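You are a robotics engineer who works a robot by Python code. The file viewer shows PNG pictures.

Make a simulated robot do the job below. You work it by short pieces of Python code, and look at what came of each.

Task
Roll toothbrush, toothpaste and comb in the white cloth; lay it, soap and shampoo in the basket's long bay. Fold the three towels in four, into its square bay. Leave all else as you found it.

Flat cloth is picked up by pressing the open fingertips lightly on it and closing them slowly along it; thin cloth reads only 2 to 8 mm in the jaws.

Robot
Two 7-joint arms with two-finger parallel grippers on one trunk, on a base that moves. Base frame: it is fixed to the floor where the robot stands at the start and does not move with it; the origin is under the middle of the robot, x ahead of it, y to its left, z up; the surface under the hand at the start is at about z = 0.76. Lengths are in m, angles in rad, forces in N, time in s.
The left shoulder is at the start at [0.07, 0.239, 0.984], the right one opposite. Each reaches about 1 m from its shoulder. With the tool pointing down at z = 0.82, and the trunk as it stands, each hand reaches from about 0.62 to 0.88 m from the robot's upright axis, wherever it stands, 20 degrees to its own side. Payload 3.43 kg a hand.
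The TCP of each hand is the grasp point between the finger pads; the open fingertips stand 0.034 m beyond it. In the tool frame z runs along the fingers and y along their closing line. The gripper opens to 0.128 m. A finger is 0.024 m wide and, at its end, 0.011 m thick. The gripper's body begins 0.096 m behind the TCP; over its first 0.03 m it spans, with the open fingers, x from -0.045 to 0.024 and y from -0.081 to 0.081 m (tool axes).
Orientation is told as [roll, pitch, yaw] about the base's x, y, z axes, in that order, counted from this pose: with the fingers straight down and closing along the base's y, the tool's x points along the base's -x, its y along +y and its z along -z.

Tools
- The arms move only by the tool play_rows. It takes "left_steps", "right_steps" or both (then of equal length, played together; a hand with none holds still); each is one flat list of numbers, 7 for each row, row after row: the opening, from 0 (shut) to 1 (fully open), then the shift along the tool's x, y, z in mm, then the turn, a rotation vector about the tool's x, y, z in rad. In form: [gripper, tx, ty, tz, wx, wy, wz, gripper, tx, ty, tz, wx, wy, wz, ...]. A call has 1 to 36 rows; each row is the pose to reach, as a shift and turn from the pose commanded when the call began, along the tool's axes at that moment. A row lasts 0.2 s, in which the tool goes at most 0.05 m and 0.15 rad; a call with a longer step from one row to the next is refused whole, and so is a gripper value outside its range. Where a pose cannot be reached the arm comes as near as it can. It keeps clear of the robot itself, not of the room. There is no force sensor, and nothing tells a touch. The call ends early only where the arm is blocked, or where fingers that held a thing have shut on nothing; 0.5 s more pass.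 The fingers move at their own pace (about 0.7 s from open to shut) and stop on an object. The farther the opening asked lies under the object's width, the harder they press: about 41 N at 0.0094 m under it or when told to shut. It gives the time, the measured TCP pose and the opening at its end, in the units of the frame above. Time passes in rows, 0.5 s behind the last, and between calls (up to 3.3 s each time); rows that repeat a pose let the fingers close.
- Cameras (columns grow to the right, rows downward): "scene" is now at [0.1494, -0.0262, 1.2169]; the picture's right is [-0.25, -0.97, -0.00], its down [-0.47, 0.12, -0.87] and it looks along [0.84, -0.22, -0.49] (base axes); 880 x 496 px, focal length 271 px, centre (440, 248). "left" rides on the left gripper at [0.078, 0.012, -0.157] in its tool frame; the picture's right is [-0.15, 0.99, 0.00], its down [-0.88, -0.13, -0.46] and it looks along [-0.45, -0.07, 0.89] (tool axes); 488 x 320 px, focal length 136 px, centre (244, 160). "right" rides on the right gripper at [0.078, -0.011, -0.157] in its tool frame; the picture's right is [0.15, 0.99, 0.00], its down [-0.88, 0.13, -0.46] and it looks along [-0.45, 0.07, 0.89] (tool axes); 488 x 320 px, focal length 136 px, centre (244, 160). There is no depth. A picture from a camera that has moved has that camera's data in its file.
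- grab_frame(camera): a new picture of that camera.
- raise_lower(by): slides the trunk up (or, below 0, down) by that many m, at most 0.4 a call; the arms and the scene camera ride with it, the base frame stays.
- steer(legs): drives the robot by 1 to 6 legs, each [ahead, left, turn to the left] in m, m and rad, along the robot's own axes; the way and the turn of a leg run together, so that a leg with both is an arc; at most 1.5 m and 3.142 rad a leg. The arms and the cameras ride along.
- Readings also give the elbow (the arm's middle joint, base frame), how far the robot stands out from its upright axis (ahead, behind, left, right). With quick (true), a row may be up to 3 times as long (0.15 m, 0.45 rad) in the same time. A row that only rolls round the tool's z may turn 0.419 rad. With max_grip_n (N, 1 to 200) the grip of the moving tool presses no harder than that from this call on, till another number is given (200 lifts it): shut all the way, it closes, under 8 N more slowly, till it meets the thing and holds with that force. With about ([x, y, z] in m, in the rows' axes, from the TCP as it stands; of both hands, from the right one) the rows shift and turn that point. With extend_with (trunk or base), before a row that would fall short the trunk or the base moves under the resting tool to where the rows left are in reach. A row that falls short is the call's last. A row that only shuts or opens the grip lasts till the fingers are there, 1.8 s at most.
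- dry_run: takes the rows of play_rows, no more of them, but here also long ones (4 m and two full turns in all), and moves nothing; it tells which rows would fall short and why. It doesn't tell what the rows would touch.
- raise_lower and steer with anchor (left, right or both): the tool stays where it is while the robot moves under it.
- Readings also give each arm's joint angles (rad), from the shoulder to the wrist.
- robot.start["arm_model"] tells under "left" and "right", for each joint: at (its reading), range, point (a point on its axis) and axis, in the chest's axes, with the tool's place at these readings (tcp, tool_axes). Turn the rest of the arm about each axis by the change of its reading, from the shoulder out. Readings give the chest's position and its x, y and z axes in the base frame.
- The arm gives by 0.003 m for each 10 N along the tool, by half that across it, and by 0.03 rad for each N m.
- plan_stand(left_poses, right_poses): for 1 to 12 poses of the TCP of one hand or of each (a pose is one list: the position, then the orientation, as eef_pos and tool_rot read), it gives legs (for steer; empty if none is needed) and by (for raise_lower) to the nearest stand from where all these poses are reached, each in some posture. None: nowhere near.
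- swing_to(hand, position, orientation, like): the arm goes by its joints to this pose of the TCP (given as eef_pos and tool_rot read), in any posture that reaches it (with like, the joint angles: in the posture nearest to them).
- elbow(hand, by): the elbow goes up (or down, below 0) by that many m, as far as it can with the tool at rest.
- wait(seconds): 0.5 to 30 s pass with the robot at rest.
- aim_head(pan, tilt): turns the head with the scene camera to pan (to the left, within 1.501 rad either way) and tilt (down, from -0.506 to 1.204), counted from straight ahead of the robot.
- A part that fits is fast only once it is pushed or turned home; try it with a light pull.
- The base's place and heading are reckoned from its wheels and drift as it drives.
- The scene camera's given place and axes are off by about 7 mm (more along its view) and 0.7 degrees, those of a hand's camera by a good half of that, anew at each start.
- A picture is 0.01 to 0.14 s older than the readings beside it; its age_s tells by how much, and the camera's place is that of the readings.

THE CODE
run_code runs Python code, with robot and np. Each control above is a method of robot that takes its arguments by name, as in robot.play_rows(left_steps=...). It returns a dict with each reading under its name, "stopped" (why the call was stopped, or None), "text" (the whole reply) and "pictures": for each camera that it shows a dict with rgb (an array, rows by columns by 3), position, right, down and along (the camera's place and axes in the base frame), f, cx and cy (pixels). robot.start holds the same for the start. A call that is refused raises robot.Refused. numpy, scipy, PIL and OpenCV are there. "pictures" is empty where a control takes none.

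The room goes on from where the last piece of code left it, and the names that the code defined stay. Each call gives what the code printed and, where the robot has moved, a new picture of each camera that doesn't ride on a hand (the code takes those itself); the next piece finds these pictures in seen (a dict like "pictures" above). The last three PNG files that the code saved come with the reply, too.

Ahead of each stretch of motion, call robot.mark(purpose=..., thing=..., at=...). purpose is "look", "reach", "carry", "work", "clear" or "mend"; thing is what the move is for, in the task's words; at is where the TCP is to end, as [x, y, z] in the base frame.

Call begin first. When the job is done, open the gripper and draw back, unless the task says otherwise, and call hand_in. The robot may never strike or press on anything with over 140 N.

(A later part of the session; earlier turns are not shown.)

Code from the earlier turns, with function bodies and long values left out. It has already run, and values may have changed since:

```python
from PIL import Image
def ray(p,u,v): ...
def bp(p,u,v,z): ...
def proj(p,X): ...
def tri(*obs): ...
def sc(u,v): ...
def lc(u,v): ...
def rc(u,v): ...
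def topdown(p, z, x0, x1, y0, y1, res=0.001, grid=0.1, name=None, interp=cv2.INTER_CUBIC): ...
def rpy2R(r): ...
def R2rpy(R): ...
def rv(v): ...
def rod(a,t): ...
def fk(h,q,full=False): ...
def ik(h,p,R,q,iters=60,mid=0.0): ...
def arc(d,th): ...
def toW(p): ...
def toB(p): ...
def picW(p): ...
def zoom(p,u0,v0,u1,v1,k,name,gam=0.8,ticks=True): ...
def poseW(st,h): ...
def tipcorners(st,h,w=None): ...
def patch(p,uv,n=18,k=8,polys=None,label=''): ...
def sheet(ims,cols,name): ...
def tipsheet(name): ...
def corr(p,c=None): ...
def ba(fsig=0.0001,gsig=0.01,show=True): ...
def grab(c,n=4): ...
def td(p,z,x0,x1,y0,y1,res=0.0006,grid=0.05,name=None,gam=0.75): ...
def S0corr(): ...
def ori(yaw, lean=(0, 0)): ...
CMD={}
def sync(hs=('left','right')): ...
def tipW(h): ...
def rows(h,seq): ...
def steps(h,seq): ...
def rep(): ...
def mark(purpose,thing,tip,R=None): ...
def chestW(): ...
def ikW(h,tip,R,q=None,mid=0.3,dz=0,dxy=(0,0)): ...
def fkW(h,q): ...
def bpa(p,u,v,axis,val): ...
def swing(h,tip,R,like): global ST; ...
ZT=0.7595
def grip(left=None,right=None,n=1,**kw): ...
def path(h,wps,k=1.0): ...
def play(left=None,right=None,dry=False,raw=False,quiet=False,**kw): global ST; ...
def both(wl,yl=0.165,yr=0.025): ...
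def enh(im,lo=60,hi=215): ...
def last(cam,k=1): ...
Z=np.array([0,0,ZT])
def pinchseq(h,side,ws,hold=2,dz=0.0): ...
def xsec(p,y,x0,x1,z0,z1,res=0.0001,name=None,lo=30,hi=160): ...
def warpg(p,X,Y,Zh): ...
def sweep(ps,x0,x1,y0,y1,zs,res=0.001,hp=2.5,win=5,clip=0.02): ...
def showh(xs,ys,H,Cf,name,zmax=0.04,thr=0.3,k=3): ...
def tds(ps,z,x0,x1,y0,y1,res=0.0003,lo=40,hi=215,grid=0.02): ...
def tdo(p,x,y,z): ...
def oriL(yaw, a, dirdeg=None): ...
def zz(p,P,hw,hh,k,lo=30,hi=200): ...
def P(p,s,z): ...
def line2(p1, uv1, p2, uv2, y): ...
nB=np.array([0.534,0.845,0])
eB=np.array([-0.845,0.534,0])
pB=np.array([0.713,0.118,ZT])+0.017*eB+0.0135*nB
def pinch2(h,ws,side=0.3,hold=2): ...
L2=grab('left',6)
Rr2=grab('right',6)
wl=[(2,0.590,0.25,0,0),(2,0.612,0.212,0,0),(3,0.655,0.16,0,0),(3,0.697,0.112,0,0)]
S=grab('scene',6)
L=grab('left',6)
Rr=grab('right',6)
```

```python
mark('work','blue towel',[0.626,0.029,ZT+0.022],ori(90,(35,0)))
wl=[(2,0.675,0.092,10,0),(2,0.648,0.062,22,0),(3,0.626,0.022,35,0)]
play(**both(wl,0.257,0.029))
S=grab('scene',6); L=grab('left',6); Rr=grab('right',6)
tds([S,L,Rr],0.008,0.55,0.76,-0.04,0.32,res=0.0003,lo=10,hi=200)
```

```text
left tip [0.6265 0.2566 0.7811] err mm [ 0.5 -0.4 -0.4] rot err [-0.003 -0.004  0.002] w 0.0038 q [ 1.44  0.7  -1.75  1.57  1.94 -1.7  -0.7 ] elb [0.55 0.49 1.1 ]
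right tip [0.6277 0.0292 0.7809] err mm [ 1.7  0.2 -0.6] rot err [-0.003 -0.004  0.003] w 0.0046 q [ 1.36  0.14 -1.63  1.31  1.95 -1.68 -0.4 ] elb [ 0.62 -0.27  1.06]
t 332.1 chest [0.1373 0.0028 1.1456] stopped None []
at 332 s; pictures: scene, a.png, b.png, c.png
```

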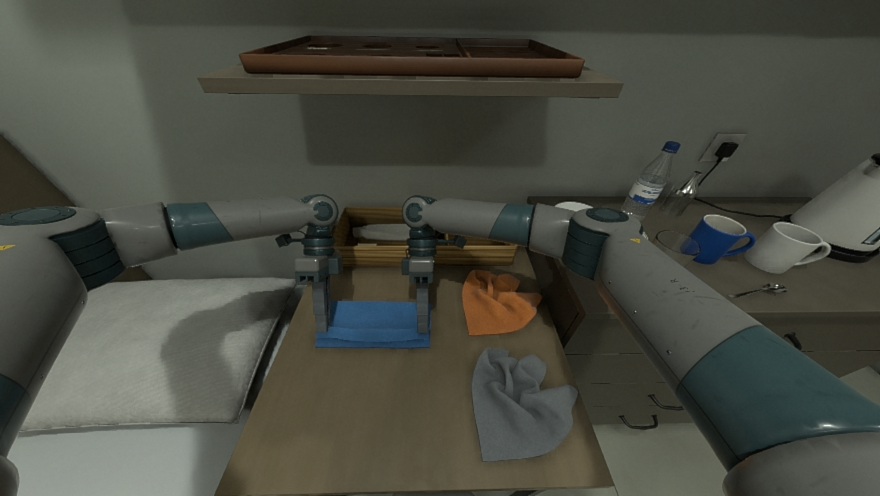

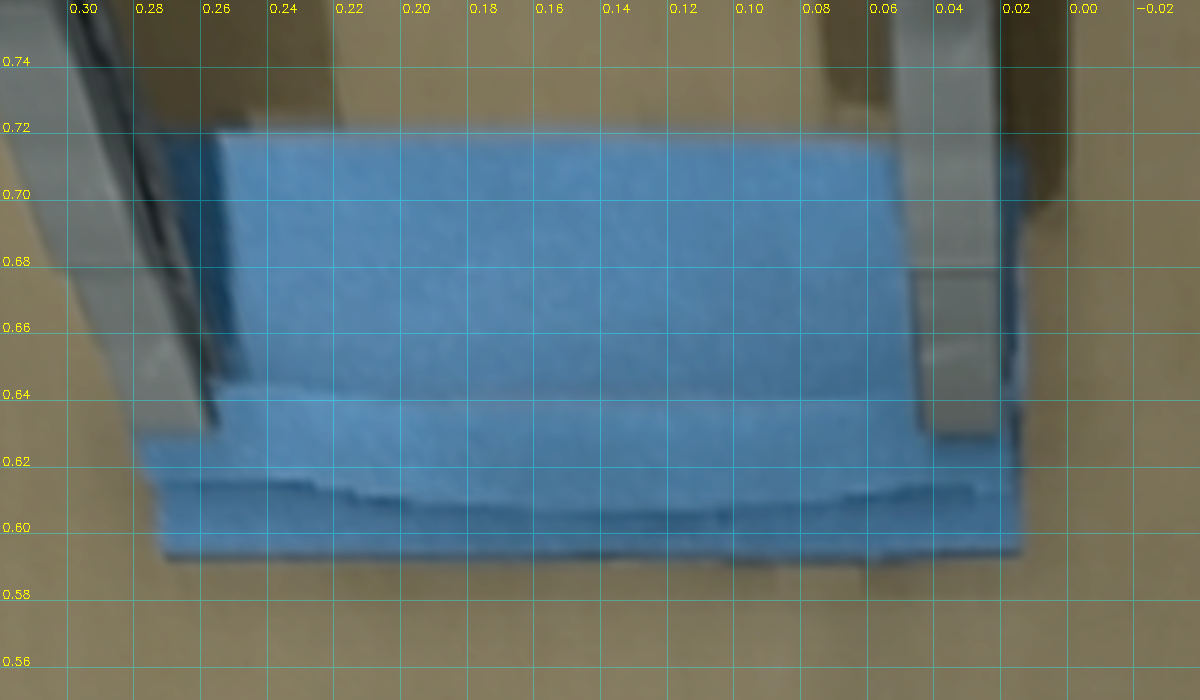

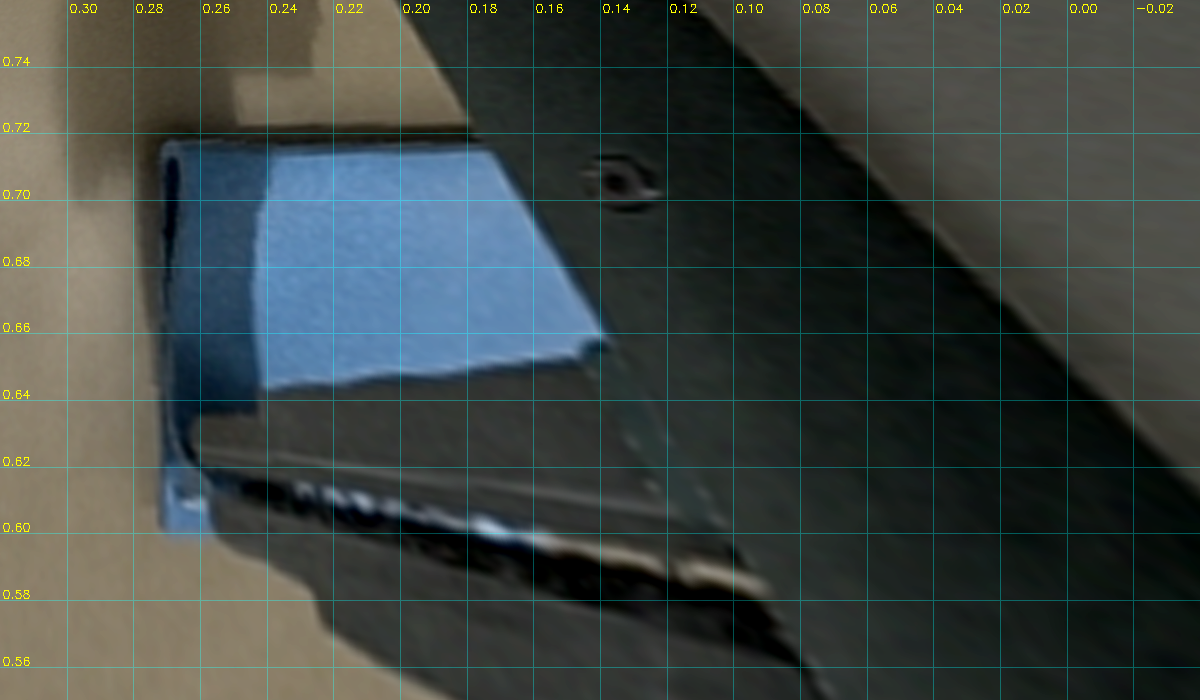

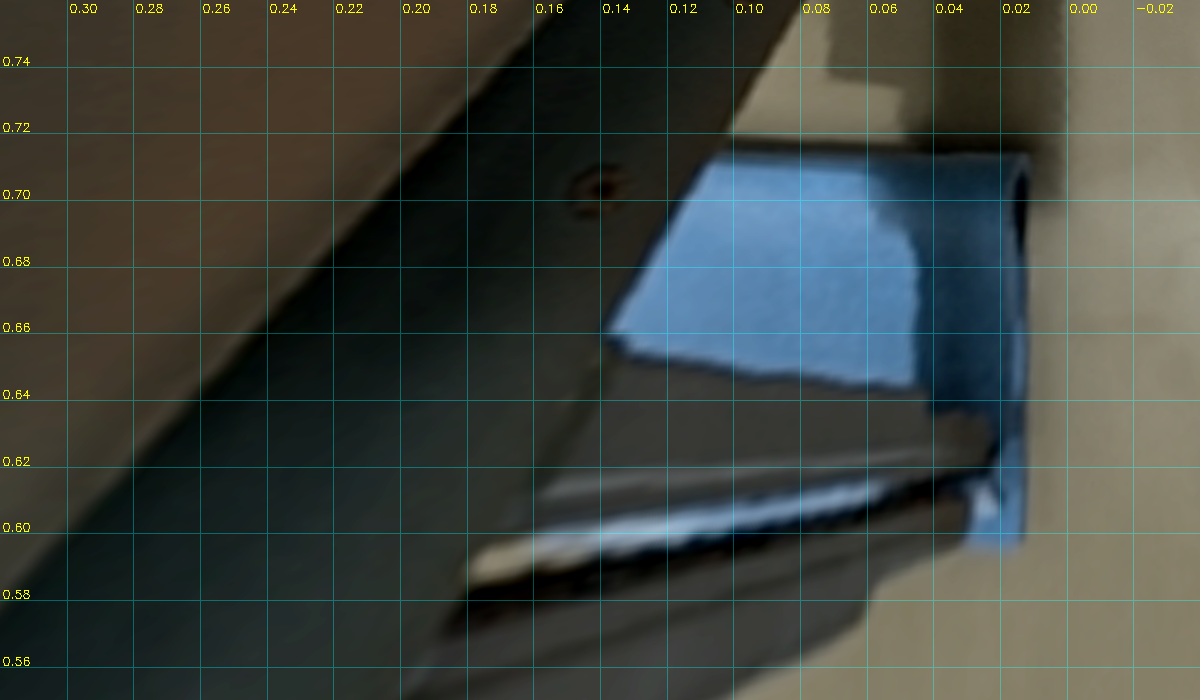

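```python
def release_far(h,w,dz=0.0):
    p,R,g=CMD[h]; f=R[:,1]*(1 if R[0,1]>0 else -1)
    return p-f*(w-0.005)/2+[0,0,dz]
mark('clear','blue towel',[0.655,0.143,ZT+0.09])
pl=release_far('left',0.04); pr=release_far('right',0.04)
play(left=[(3,pl,None,0.04),(2,pl+[0.002,0.003,0.035],None,0.04),(6,[0.63,0.335,ZT+0.10],ori(-90,(5,0)),0.04)],
     right=[(3,pr,None,0.04),(2,pr+[0.002,-0.003,0.035],None,0.04),(12,[0.655,0.143,ZT+0.085],ori(0),0.07)])
S=grab('scene',6); L=grab('left',6); Rr=grab('right',6)
tds([S,L,Rr],0.008,0.55,0.76,-0.04,0.32,res=0.0003,lo=10,hi=200)
```

```text
left tip [0.6302 0.3347 0.8593] err mm [ 0.2 -0.3 -0.2] rot err [-0.005  0.002  0.002] w 0.0397 q [ 1.64  1.06 -1.69  2.06  1.64 -1.54 -0.57] elb [0.44 0.6  1.16]
right tip [0.6554 0.1434 0.8437] err mm [ 0.4  0.4 -0.8] rot err [-0.002  0.002  0.   ] w 0.0705 q [ 1.71 -0.05 -1.81  1.58  1.71 -1.32  1.59] elb [ 0.62 -0.19  1.19]
t 337.6 chest [0.1367 0.0038 1.1433] stopped None []
at 338 s; pictures: scene, a.png, b.png, c.png
```

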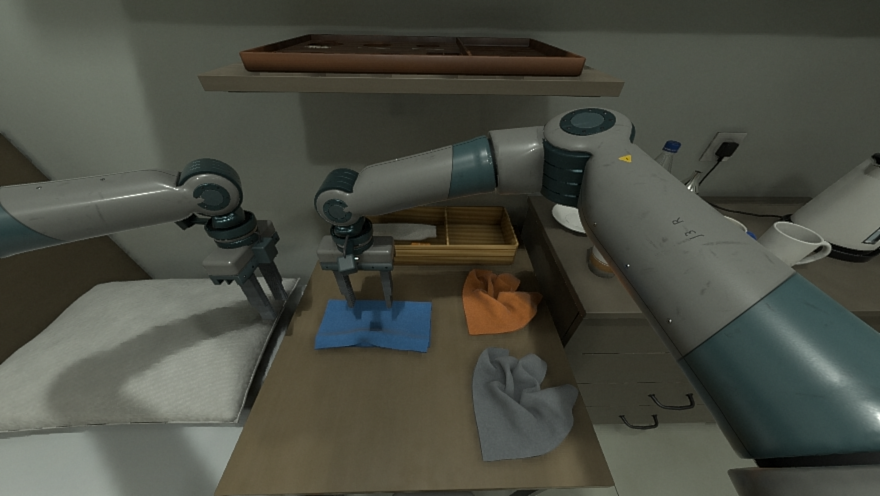

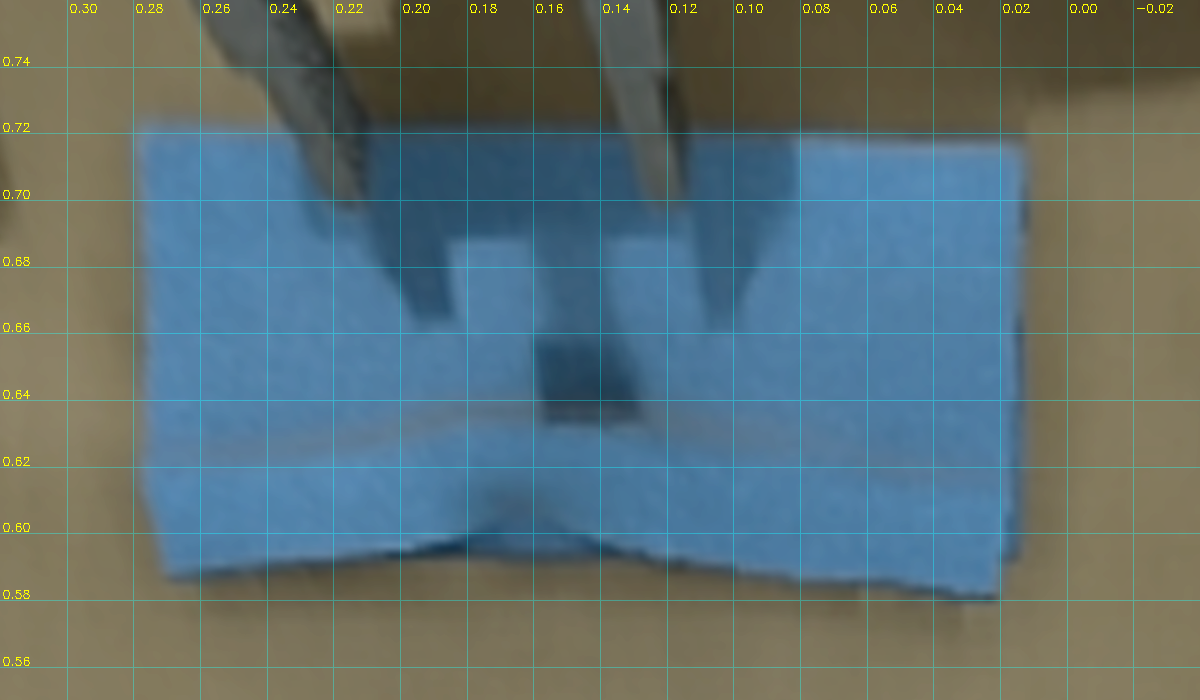

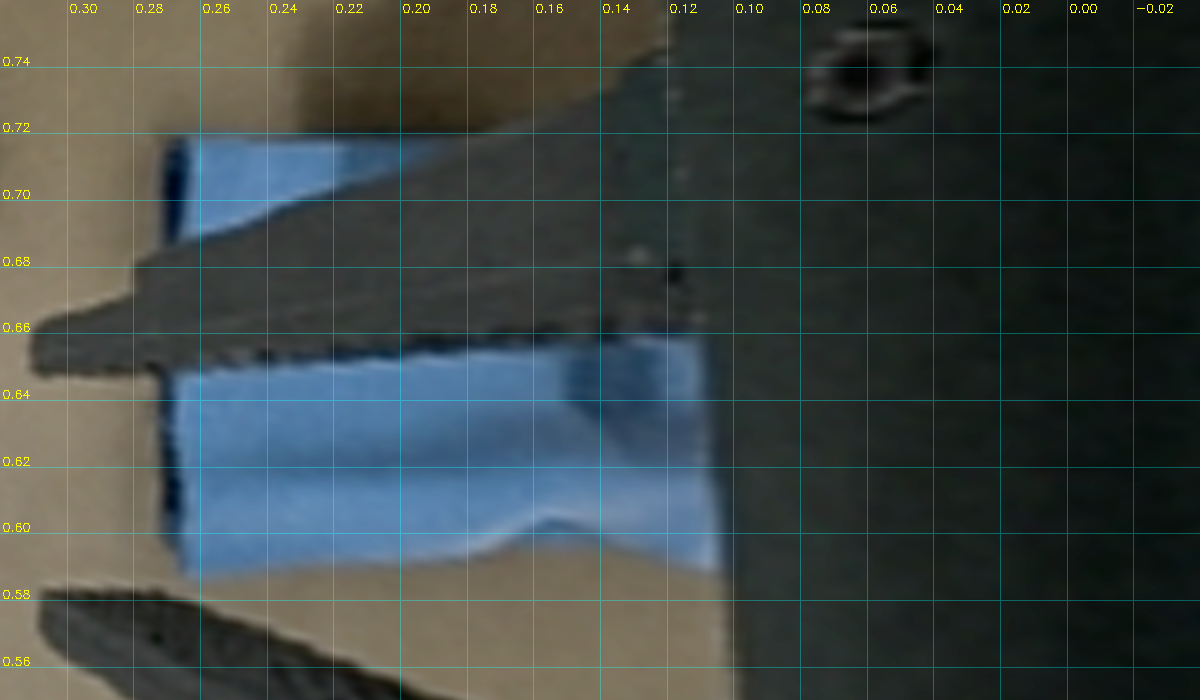

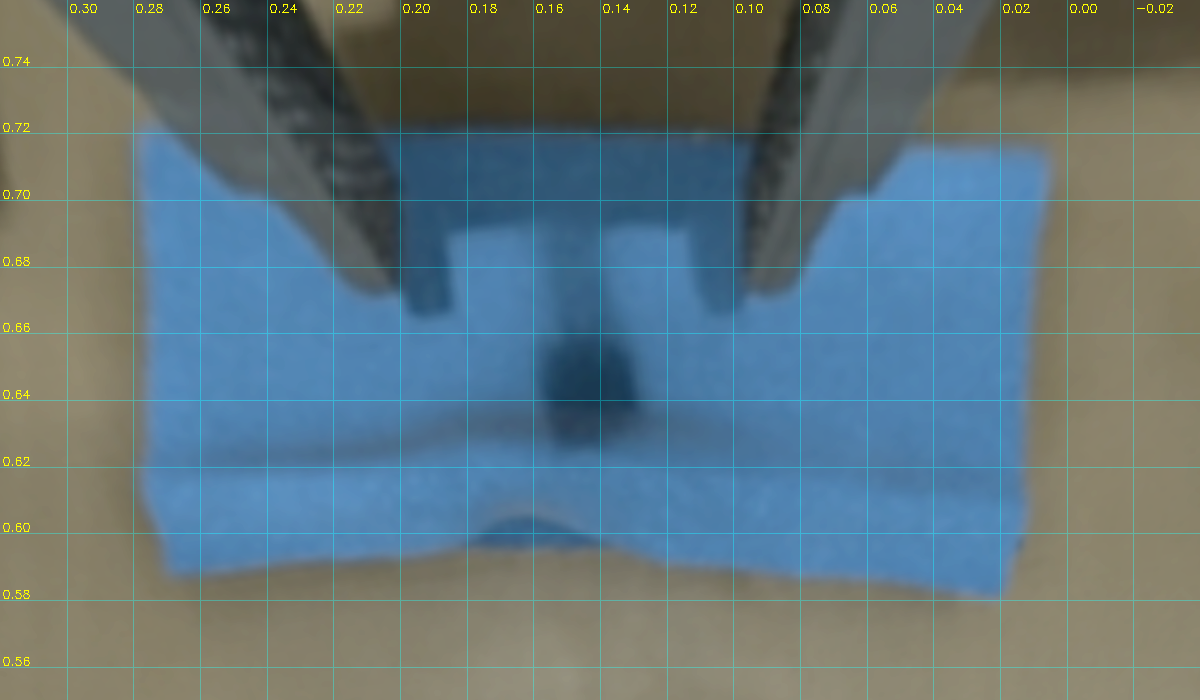

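```python
mark('reach','blue towel',[0.657,0.144,ZT+0.005])
play(right=[(2,[0.657,0.144,ZT+0.03],None,0.06),(2,[0.657,0.144,ZT+0.0045],None,0.06)])
play(right=pinchseq('right',0,[0.047,0.034,0.021,0.0],hold=1),raw=True)
mark('work','blue towel',[0.657,0.144,ZT+0.05])
play(right=[(3,[0.657,0.144,ZT+0.045],None,0)])
S=grab('scene',6); L=grab('left',6); Rr=grab('right',6)
Image.fromarray(zz(S,[0.65,0.144,0.02],80,50,7,10,200)).save('a.png')
Image.fromarray(zz(Rr,[0.65,0.144,0.02],100,60,6,10,200)).save('c.png')
```

```text
left tip [0.6298 0.3347 0.8596] err mm [-0.2 -0.3  0.1] rot err [-0.004  0.002  0.002] w 0.0397 q [ 1.63  1.06 -1.69  2.06  1.64 -1.54 -0.58] elb [0.44 0.6  1.16]
right tip [0.6567 0.1444 0.7669] err mm [-0.3  0.4  2.9] rot err [-0.002  0.003  0.002] w 0.0606 q [ 1.6  -0.07 -1.9   1.52  1.61 -1.24  1.59] elb [ 0.63 -0.18  1.15]
t 338.8 chest [0.1356 0.0034 1.1455] stopped None []
left tip [0.63   0.3349 0.8591] err mm [ 0.  -0.1 -0.4] rot err [-0.004  0.002  0.002] w 0.0397 q [ 1.63  1.06 -1.7   2.06  1.64 -1.54 -0.58] elb [0.44 0.6  1.16]
right tip [0.6579 0.1447 0.7677] err mm [0.9 0.7 3.7] rot err [ 0.    -0.005  0.004] w 0.0093 q [ 1.6  -0.07 -1.9   1.53  1.6  -1.24  1.59] elb [ 0.63 -0.18  1.15]
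t 342.0 chest [0.1357 0.0036 1.1454] stopped None []
left tip [0.6305 0.335  0.8591] err mm [ 0.5 -0.  -0.4] rot err [-0.005  0.002  0.002] w 0.0397 q [ 1.63  1.06 -1.69  2.06  1.64 -1.54 -0.58] elb [0.44 0.6  1.16]
right tip [0.6573 0.1442 0.8039] err mm [ 0.3  0.2 -0.6] rot err [-0.002 -0.002  0.004] w 0.0087 q [ 1.64 -0.06 -1.85  1.56  1.64 -1.29  1.59] elb [ 0.63 -0.18  1.17]
t 343.1 chest [0.1368 0.0039 1.1453] stopped None []
at 343 s; pictures: scene, a.png, c.png
```

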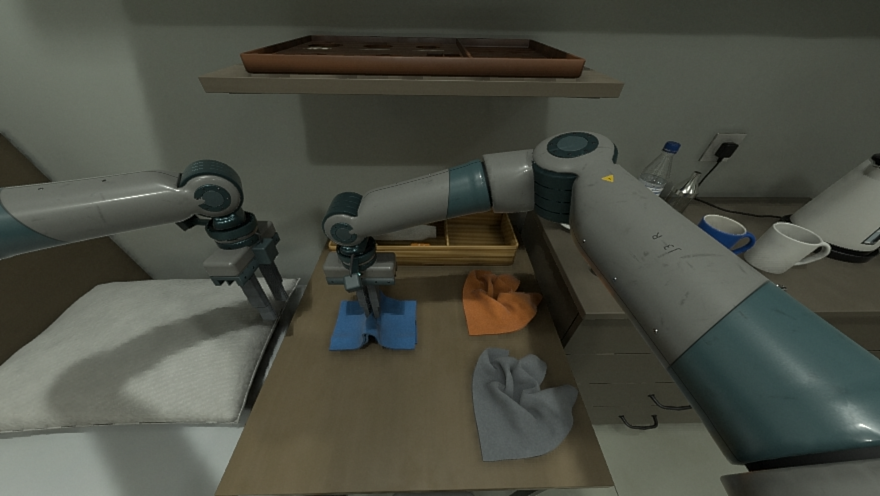

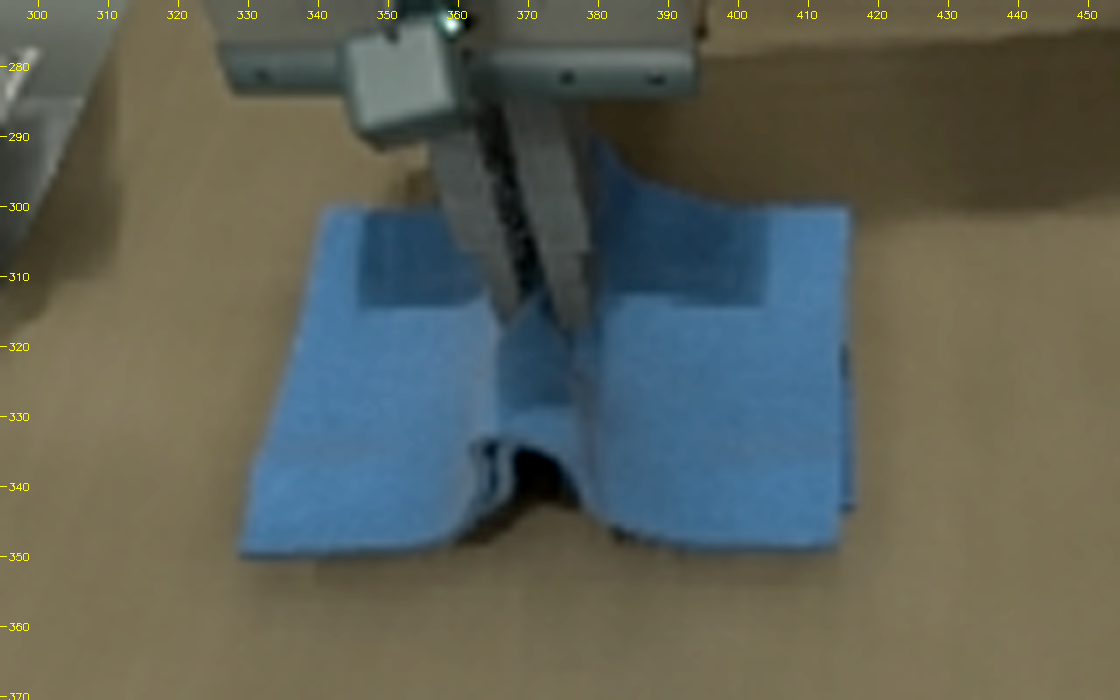

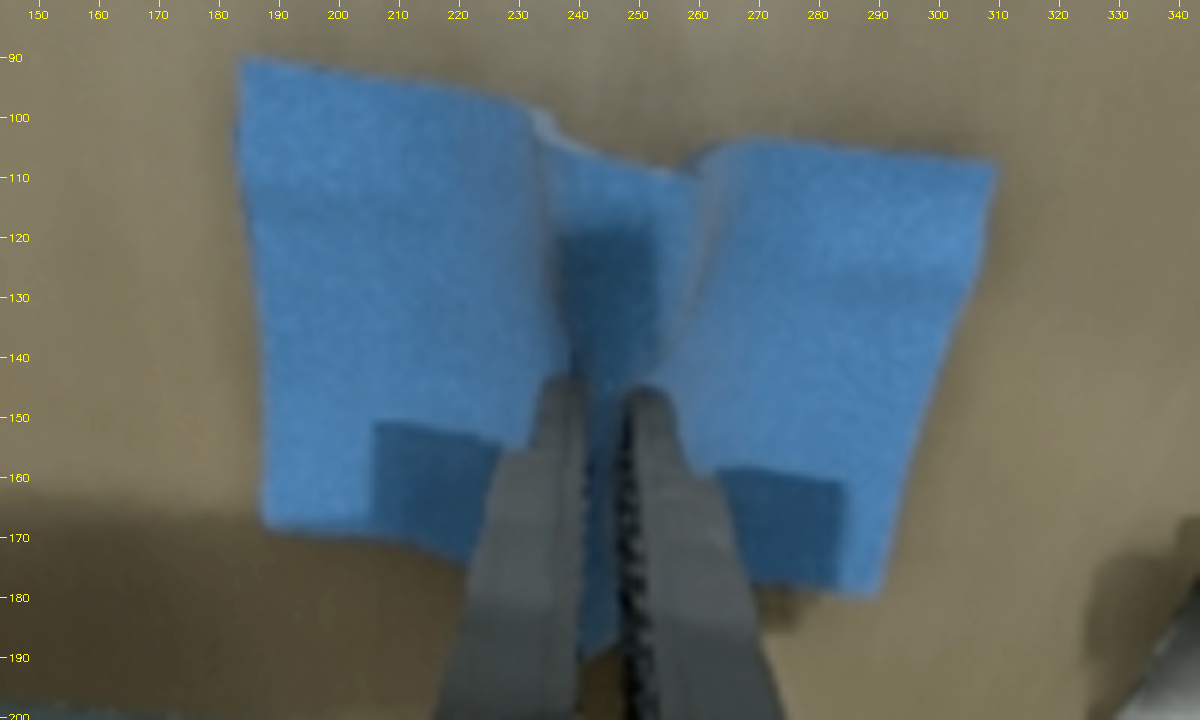

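```python
mark('carry','blue towel',[0.93,-0.125,ZT+0.03],ori(90,(-22,0)))
play(right=[(3,[0.655,0.14,ZT+0.13],ori(5),0),(12,[0.74,-0.10,ZT+0.20],ori(90,(-40,0)),0)])
S=grab('scene',6); L=grab('left',6); Rr=grab('right',6)
Image.fromarray(zz(S,[0.76,-0.10,0.14],80,60,7,10,200)).save('a.png')
Image.fromarray(zz(L,[0.76,-0.10,0.14],60,45,8,10,200)).save('b.png')
Image.fromarray(zz(Rr,[0.76,-0.10,0.14],100,80,5,10,200)).save('c.png')
```

```text
left tip [0.6303 0.3349 0.8589] err mm [ 0.3 -0.1 -0.6] rot err [-0.005  0.002  0.002] w 0.0397 q [ 1.63  1.06 -1.69  2.06  1.64 -1.54 -0.58] elb [0.44 0.6  1.16]
right tip [ 0.7401 -0.0997  0.9589] err mm [ 0.1  0.3 -0.6] rot err [-0.002  0.002 -0.004] w 0.0087 q [ 2.03  0.47 -2.04  2.28  1.01 -1.3   0.37] elb [ 0.56 -0.41  1.31]
t 347.0 chest [0.1363 0.0027 1.1447] stopped None []
at 348 s; pictures: scene, a.png, b.png, c.png
```

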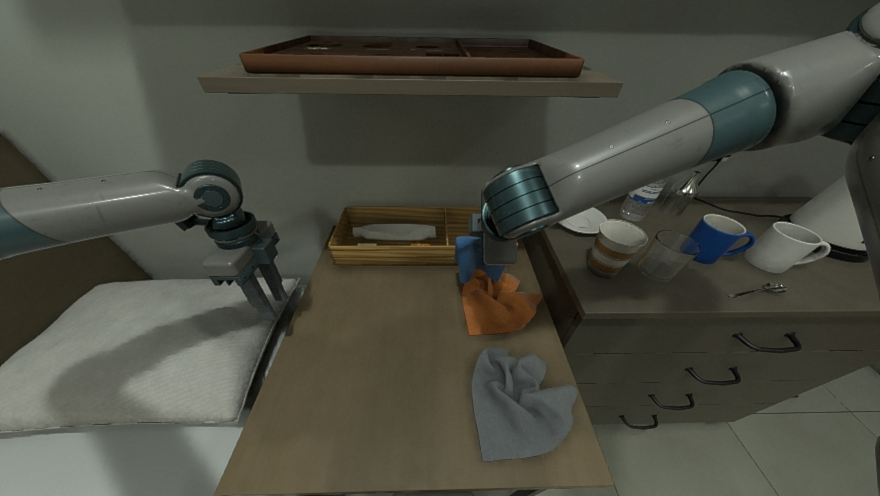

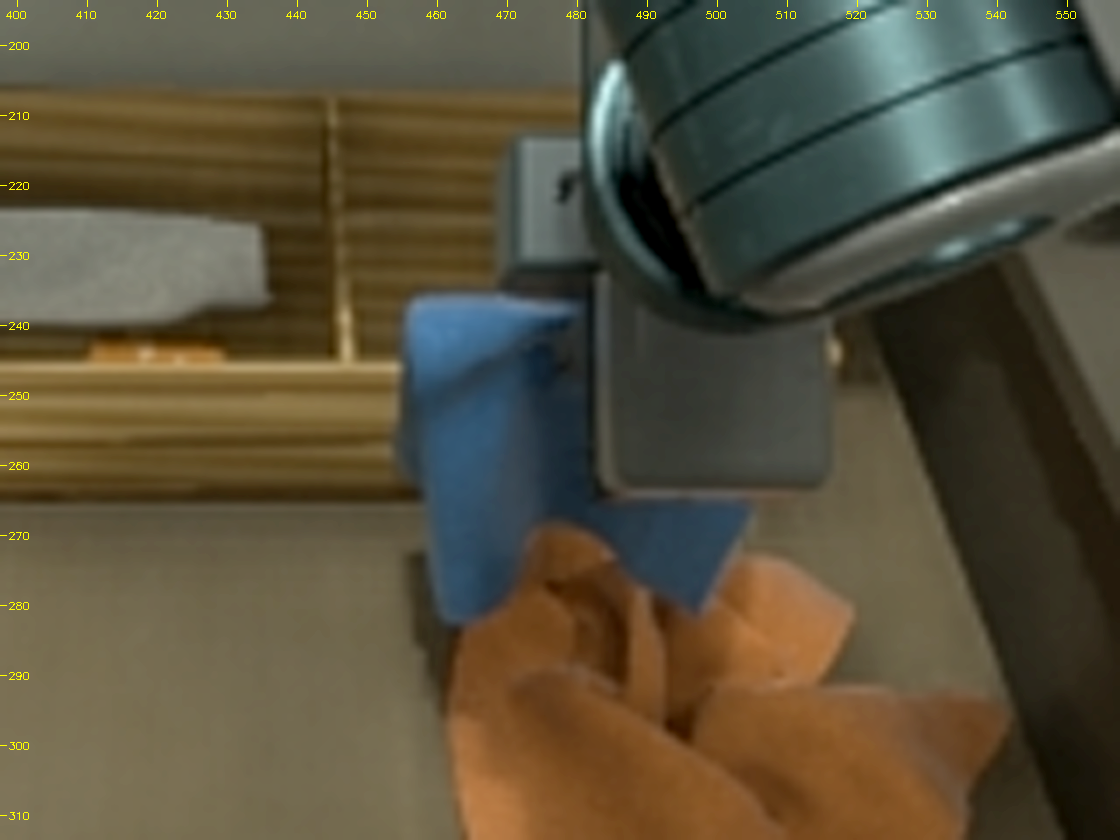

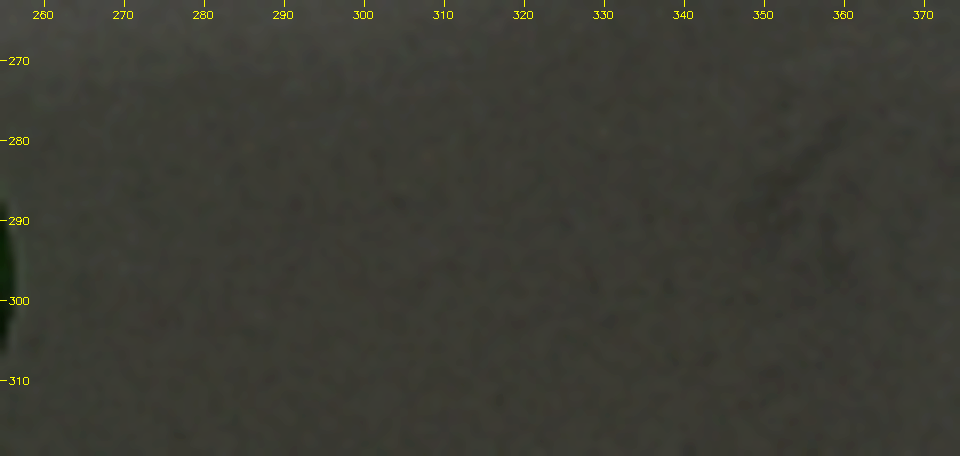

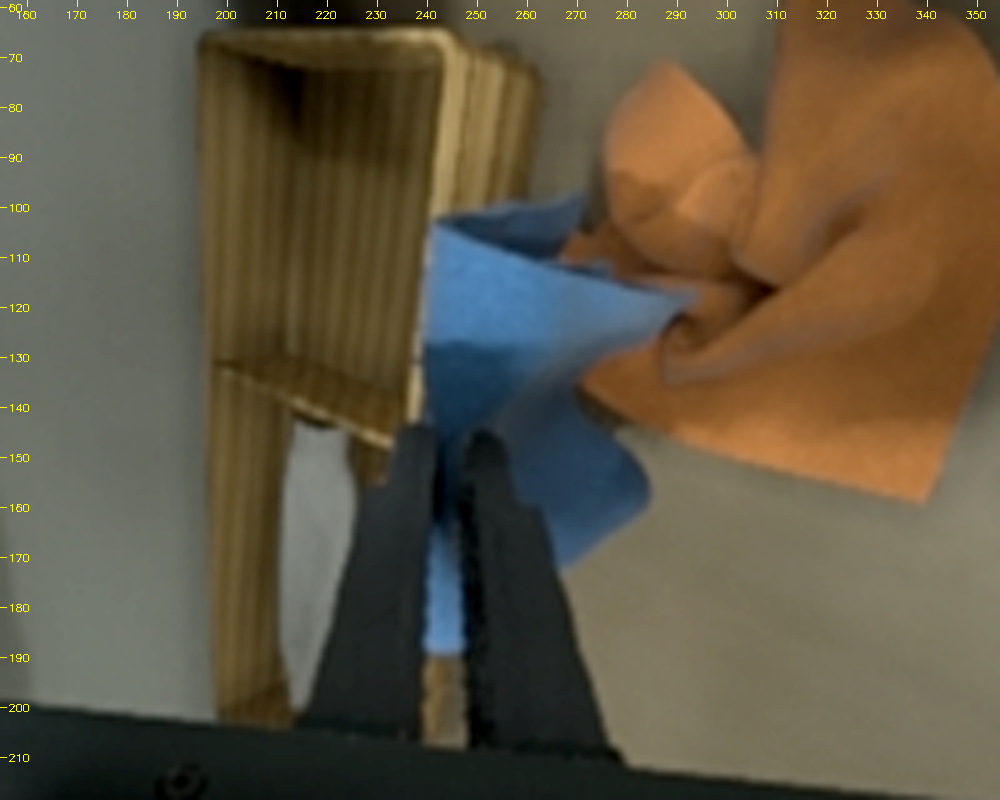

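```python
ST=robot.elbow(hand='right',by=-0.16); rep()
print(np.round(fkW('right',ST['right_joint angles'])[2],3))
play(right=[(3,[0.86,-0.122,ZT+0.198],ori(90,(-46,0)),0)])
print(np.round(fkW('right',ST['right_joint angles'])[2],3))
```

```text
left tip [0.6304 0.3348 0.8591] err mm [ 0.4 -0.2 -0.4] rot err [-0.004  0.002  0.002] w 0.0397 q [ 1.63  1.06 -1.69  2.06  1.64 -1.54 -0.58] elb [0.44 0.6  1.16]
right tip [ 0.7399 -0.0997  0.9591] err mm [-0.1  0.3 -0.4] rot err [ 0.    -0.004  0.   ] w 0.0087 q [ 1.57  0.56 -1.49  2.29  0.91 -1.72  0.08] elb [ 0.58 -0.44  1.15]
t 349.5 chest [0.1364 0.0026 1.145 ] stopped None []
[[ 0.202 -0.16   1.146]
 [ 0.202 -0.236  1.146]
 [ 0.311 -0.304  1.145]
 [ 0.583 -0.435  1.147]
 [ 0.598 -0.324  1.154]
 [ 0.562 -0.099  1.167]
 [ 0.597 -0.099  1.126]]
left tip [0.6302 0.3346 0.8591] err mm [ 0.2 -0.4 -0.4] rot err [-0.004  0.002  0.002] w 0.0397 q [ 1.63  1.06 -1.69  2.06  1.64 -1.54 -0.58] elb [0.44 0.6  1.16]
right tip [ 0.8603 -0.1224  0.9569] err mm [ 0.3 -0.4 -0.6] rot err [-0.     0.004  0.003] w 0.0087 q [ 1.53  0.59 -1.51  2.    0.76 -1.48 -0.15] elb [ 0.57 -0.45  1.13]
t 350.9 chest [0.1365 0.0024 1.145 ] stopped None []
[[ 0.203 -0.16   1.146]
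 [ 0.202 -0.236  1.146]
 [ 0.309 -0.308  1.141]
 [ 0.575 -0.449  1.132]
 [ 0.625 -0.348  1.137]
 [ 0.663 -0.123  1.147]
 [ 0.703 -0.123  1.109]]
at 351 s; pictures: scene
```

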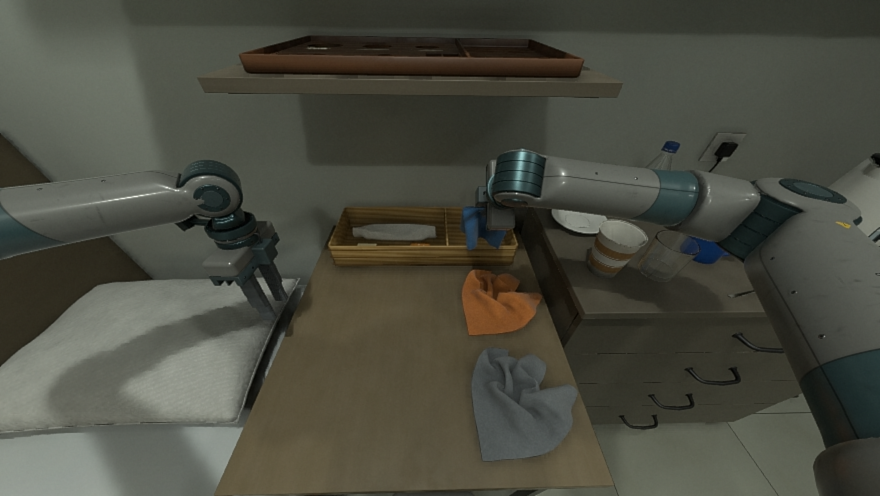

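```python
play(right=[(3,[0.96,-0.124,ZT+0.19],ori(90,(-45,0)),0),(3,[1.015,-0.124,ZT+0.142],ori(90,(-38,0)),0)])
print(np.round(fkW('right',ST['right_joint angles'])[2],3))
S=grab('scene',6); Rr=grab('right',6)
Image.fromarray(zz(S,[0.97,-0.12,0.08],60,45,9,10,160)).save('a.png')
Image.fromarray(zz(Rr,[0.97,-0.12,0.06],100,80,5,10,160)).save('c.png')
```

```text
left tip [0.6305 0.335  0.8589] err mm [ 0.5 -0.  -0.6] rot err [-0.005  0.002  0.002] w 0.0397 q [ 1.63  1.06 -1.69  2.06  1.64 -1.54 -0.58] elb [0.44 0.6  1.16]
right tip [ 1.0161 -0.1241  0.9012] err mm [ 1.1 -0.1 -0.3] rot err [ 0.002 -0.004 -0.002] w 0.0087 q [ 1.49  0.38 -1.51  1.29  0.94 -1.18 -0.56] elb [ 0.61 -0.37  1.12]
t 354.1 chest [0.1372 0.0027 1.1454] stopped None []
[[ 0.203 -0.16   1.146]
 [ 0.203 -0.236  1.146]
 [ 0.322 -0.284  1.137]
 [ 0.611 -0.367  1.116]
 [ 0.704 -0.303  1.114]
 [ 0.846 -0.123  1.117]
 [ 0.88  -0.123  1.074]]
at 355 s; pictures: scene, a.png, c.png
```

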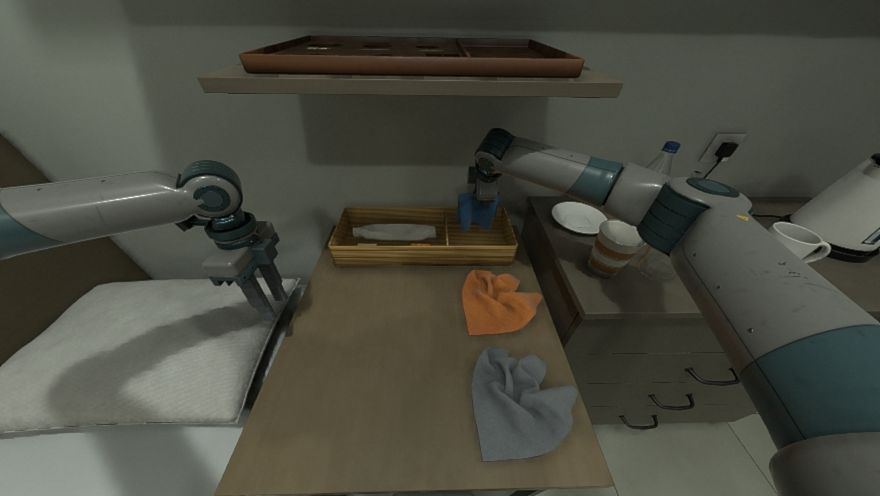

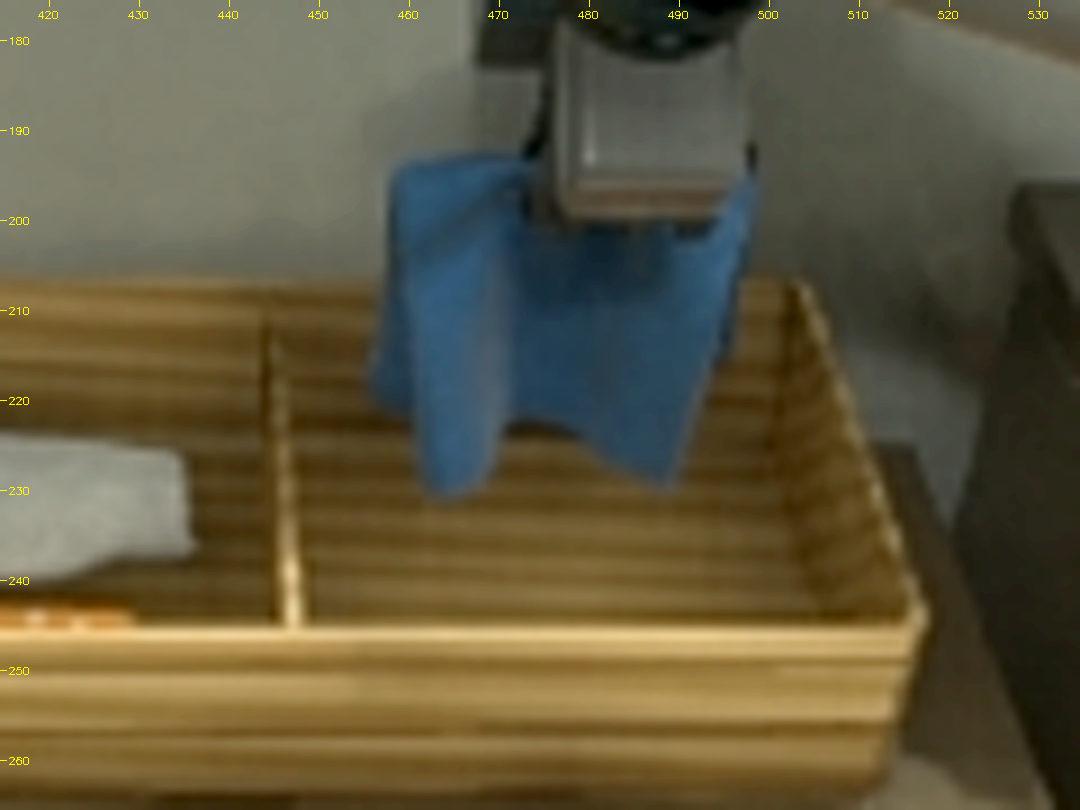

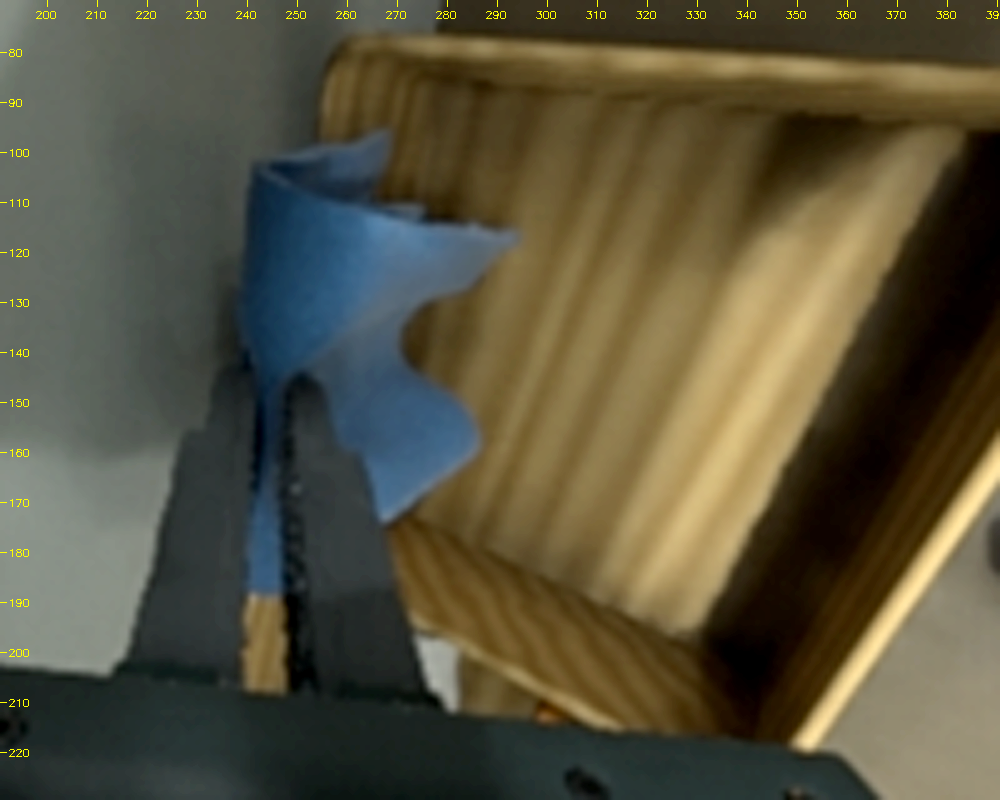

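```python
for a,b in(((474,222.5),(270.5,138)),((489,230),(295,117)),((464,231),(287,157)),((456,219),(267,174)),((496,213),(268,96))):
    X,e=tri((S,*a),(Rr,*b)); print(np.round(X-Z,3),e)
```

```text
[ 1.023 -0.124  0.039] [array([-0.5, -0.4]), array([ 0.8, -0.6])]
[ 0.989 -0.172  0.032] [array([0., 0.]), array([-0.,  0.])]
[ 0.982 -0.091  0.031] [array([0.4, 0.3]), array([-0.7,  0.5])]
[ 0.997 -0.061  0.071] [array([-0.4, -0.5]), array([ 0.8, -0.5])]
[ 1.035 -0.198  0.068] [array([0.4, 0.2]), array([-0.5,  0.8])]
at 355 s; pictures: none, as the robot has not moved
```

```python
yy=-0.122
play(right=[(1,[1.02,yy,ZT+0.128],ori(90,(-35,0)),0),(2,[0.992,yy,ZT+0.102],ori(90,(-28,0)),0),(2,[0.958,yy,ZT+0.072],ori(90,(-19,0)),0),(2,[0.928,yy,ZT+0.046],ori(90,(-11,0)),0),(2,[0.905,yy,ZT+0.028],ori(90,(-5,0)),0)])
print(np.round(fkW('right',ST['right_joint angles'])[2],3))
S=grab('scene',6); Rr=grab('right',6)
Image.fromarray(zz(S,[0.97,-0.12,0.04],60,45,9,10,160)).save('a.png')
Image.fromarray(zz(Rr,[0.95,-0.12,0.02],90,70,6,10,160)).save('c.png')
```

```text
left tip [0.6305 0.3349 0.8589] err mm [ 0.5 -0.1 -0.6] rot err [-0.005  0.002  0.002] w 0.0397 q [ 1.63  1.06 -1.69  2.06  1.64 -1.54 -0.58] elb [0.44 0.6  1.16]
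right tip [ 0.9065 -0.1212  0.788 ] err mm [1.5 0.8 0.5] rot err [-0.002 -0.004  0.   ] w 0.0084 q [ 1.41  0.3  -1.49  1.08  1.35 -1.46 -0.79] elb [ 0.61 -0.33  1.08]
t 356.9 chest [0.1372 0.0029 1.1454] stopped None []
[[ 0.203 -0.159  1.146]
 [ 0.203 -0.236  1.146]
 [ 0.324 -0.274  1.126]
 [ 0.616 -0.333  1.081]
 [ 0.716 -0.281  1.071]
 [ 0.879 -0.121  1.061]
 [ 0.884 -0.121  1.006]]
at 357 s; pictures: scene, a.png, c.png
```

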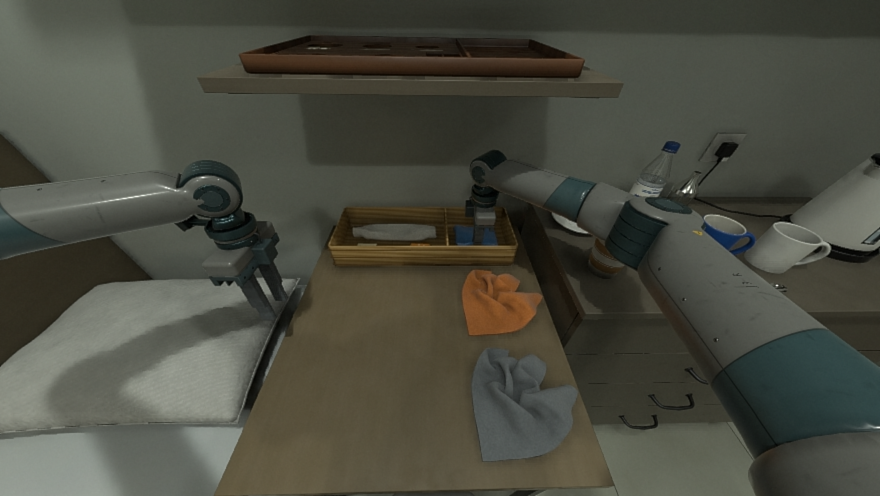

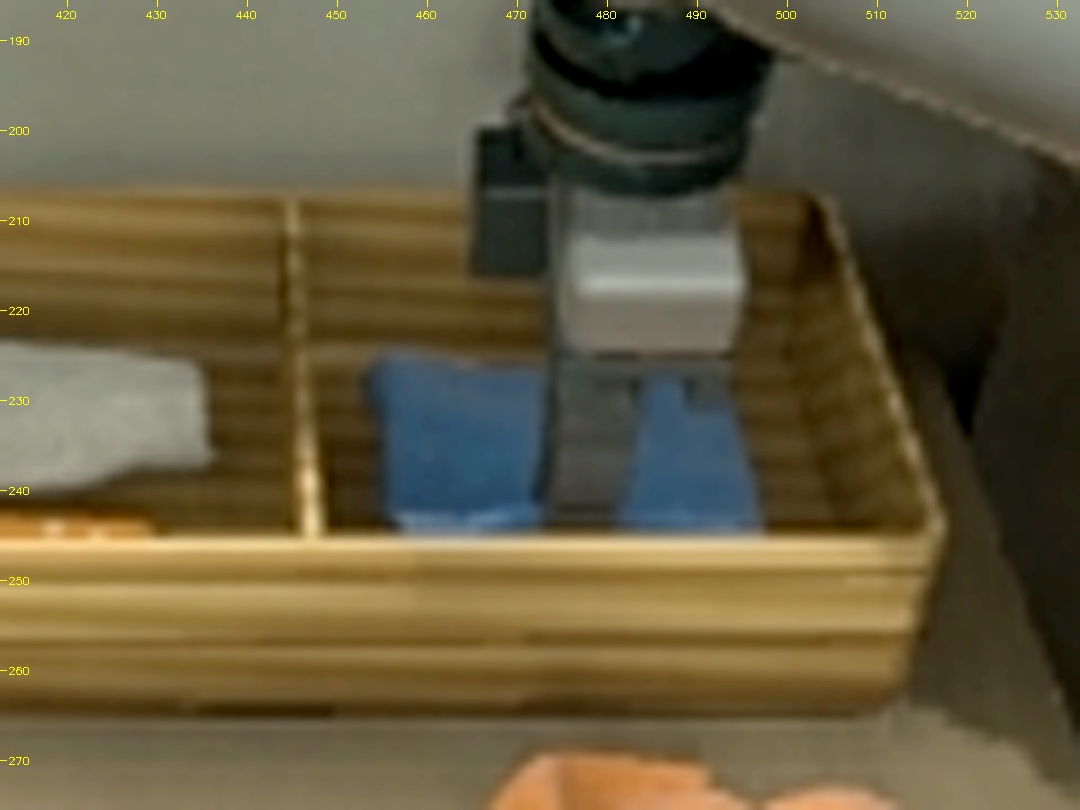

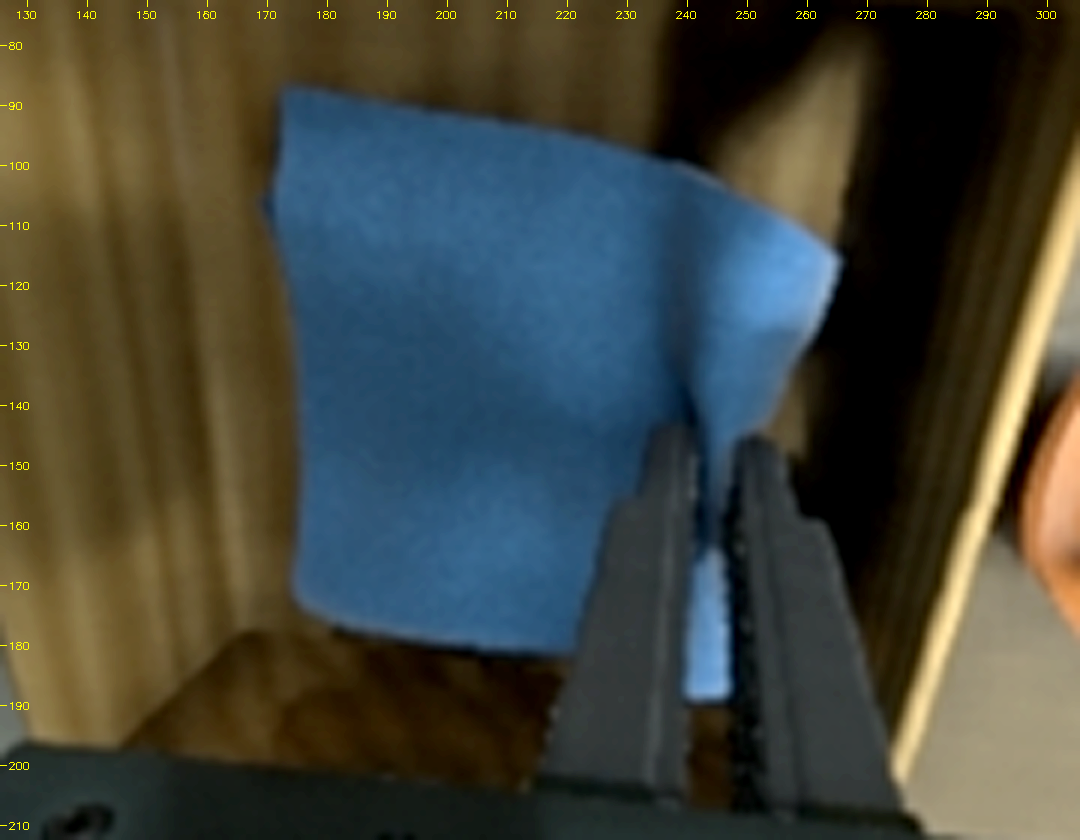

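```python
mark('clear','blue towel',[0.91,-0.122,ZT+0.115])
play(right=[(3,[0.913,yy,ZT+0.034],None,0.04),(3,[0.91,yy,ZT+0.115],None,0.04)])
S=grab('scene',8); Rr=grab('right',8)
Image.fromarray(zz(S,[0.97,-0.12,0.04],60,45,9,10,160)).save('a.png')
Image.fromarray(zz(Rr,[0.95,-0.12,0.02],70,55,7,10,160)).save('c.png')
```

```text
left tip [0.6304 0.3349 0.8589] err mm [ 0.4 -0.1 -0.6] rot err [-0.005  0.002  0.002] w 0.0397 q [ 1.63  1.06 -1.69  2.06  1.64 -1.54 -0.58] elb [0.44 0.6  1.16]
right tip [ 0.9107 -0.1214  0.8738] err mm [ 0.7  0.6 -0.7] rot err [-0.004 -0.002  0.   ] w 0.0403 q [ 1.52  0.3  -1.46  1.09  1.42 -1.57 -0.79] elb [ 0.62 -0.34  1.13]
t 358.5 chest [0.137  0.0028 1.1455] stopped None []
at 358 s; pictures: scene, a.png, c.png
```

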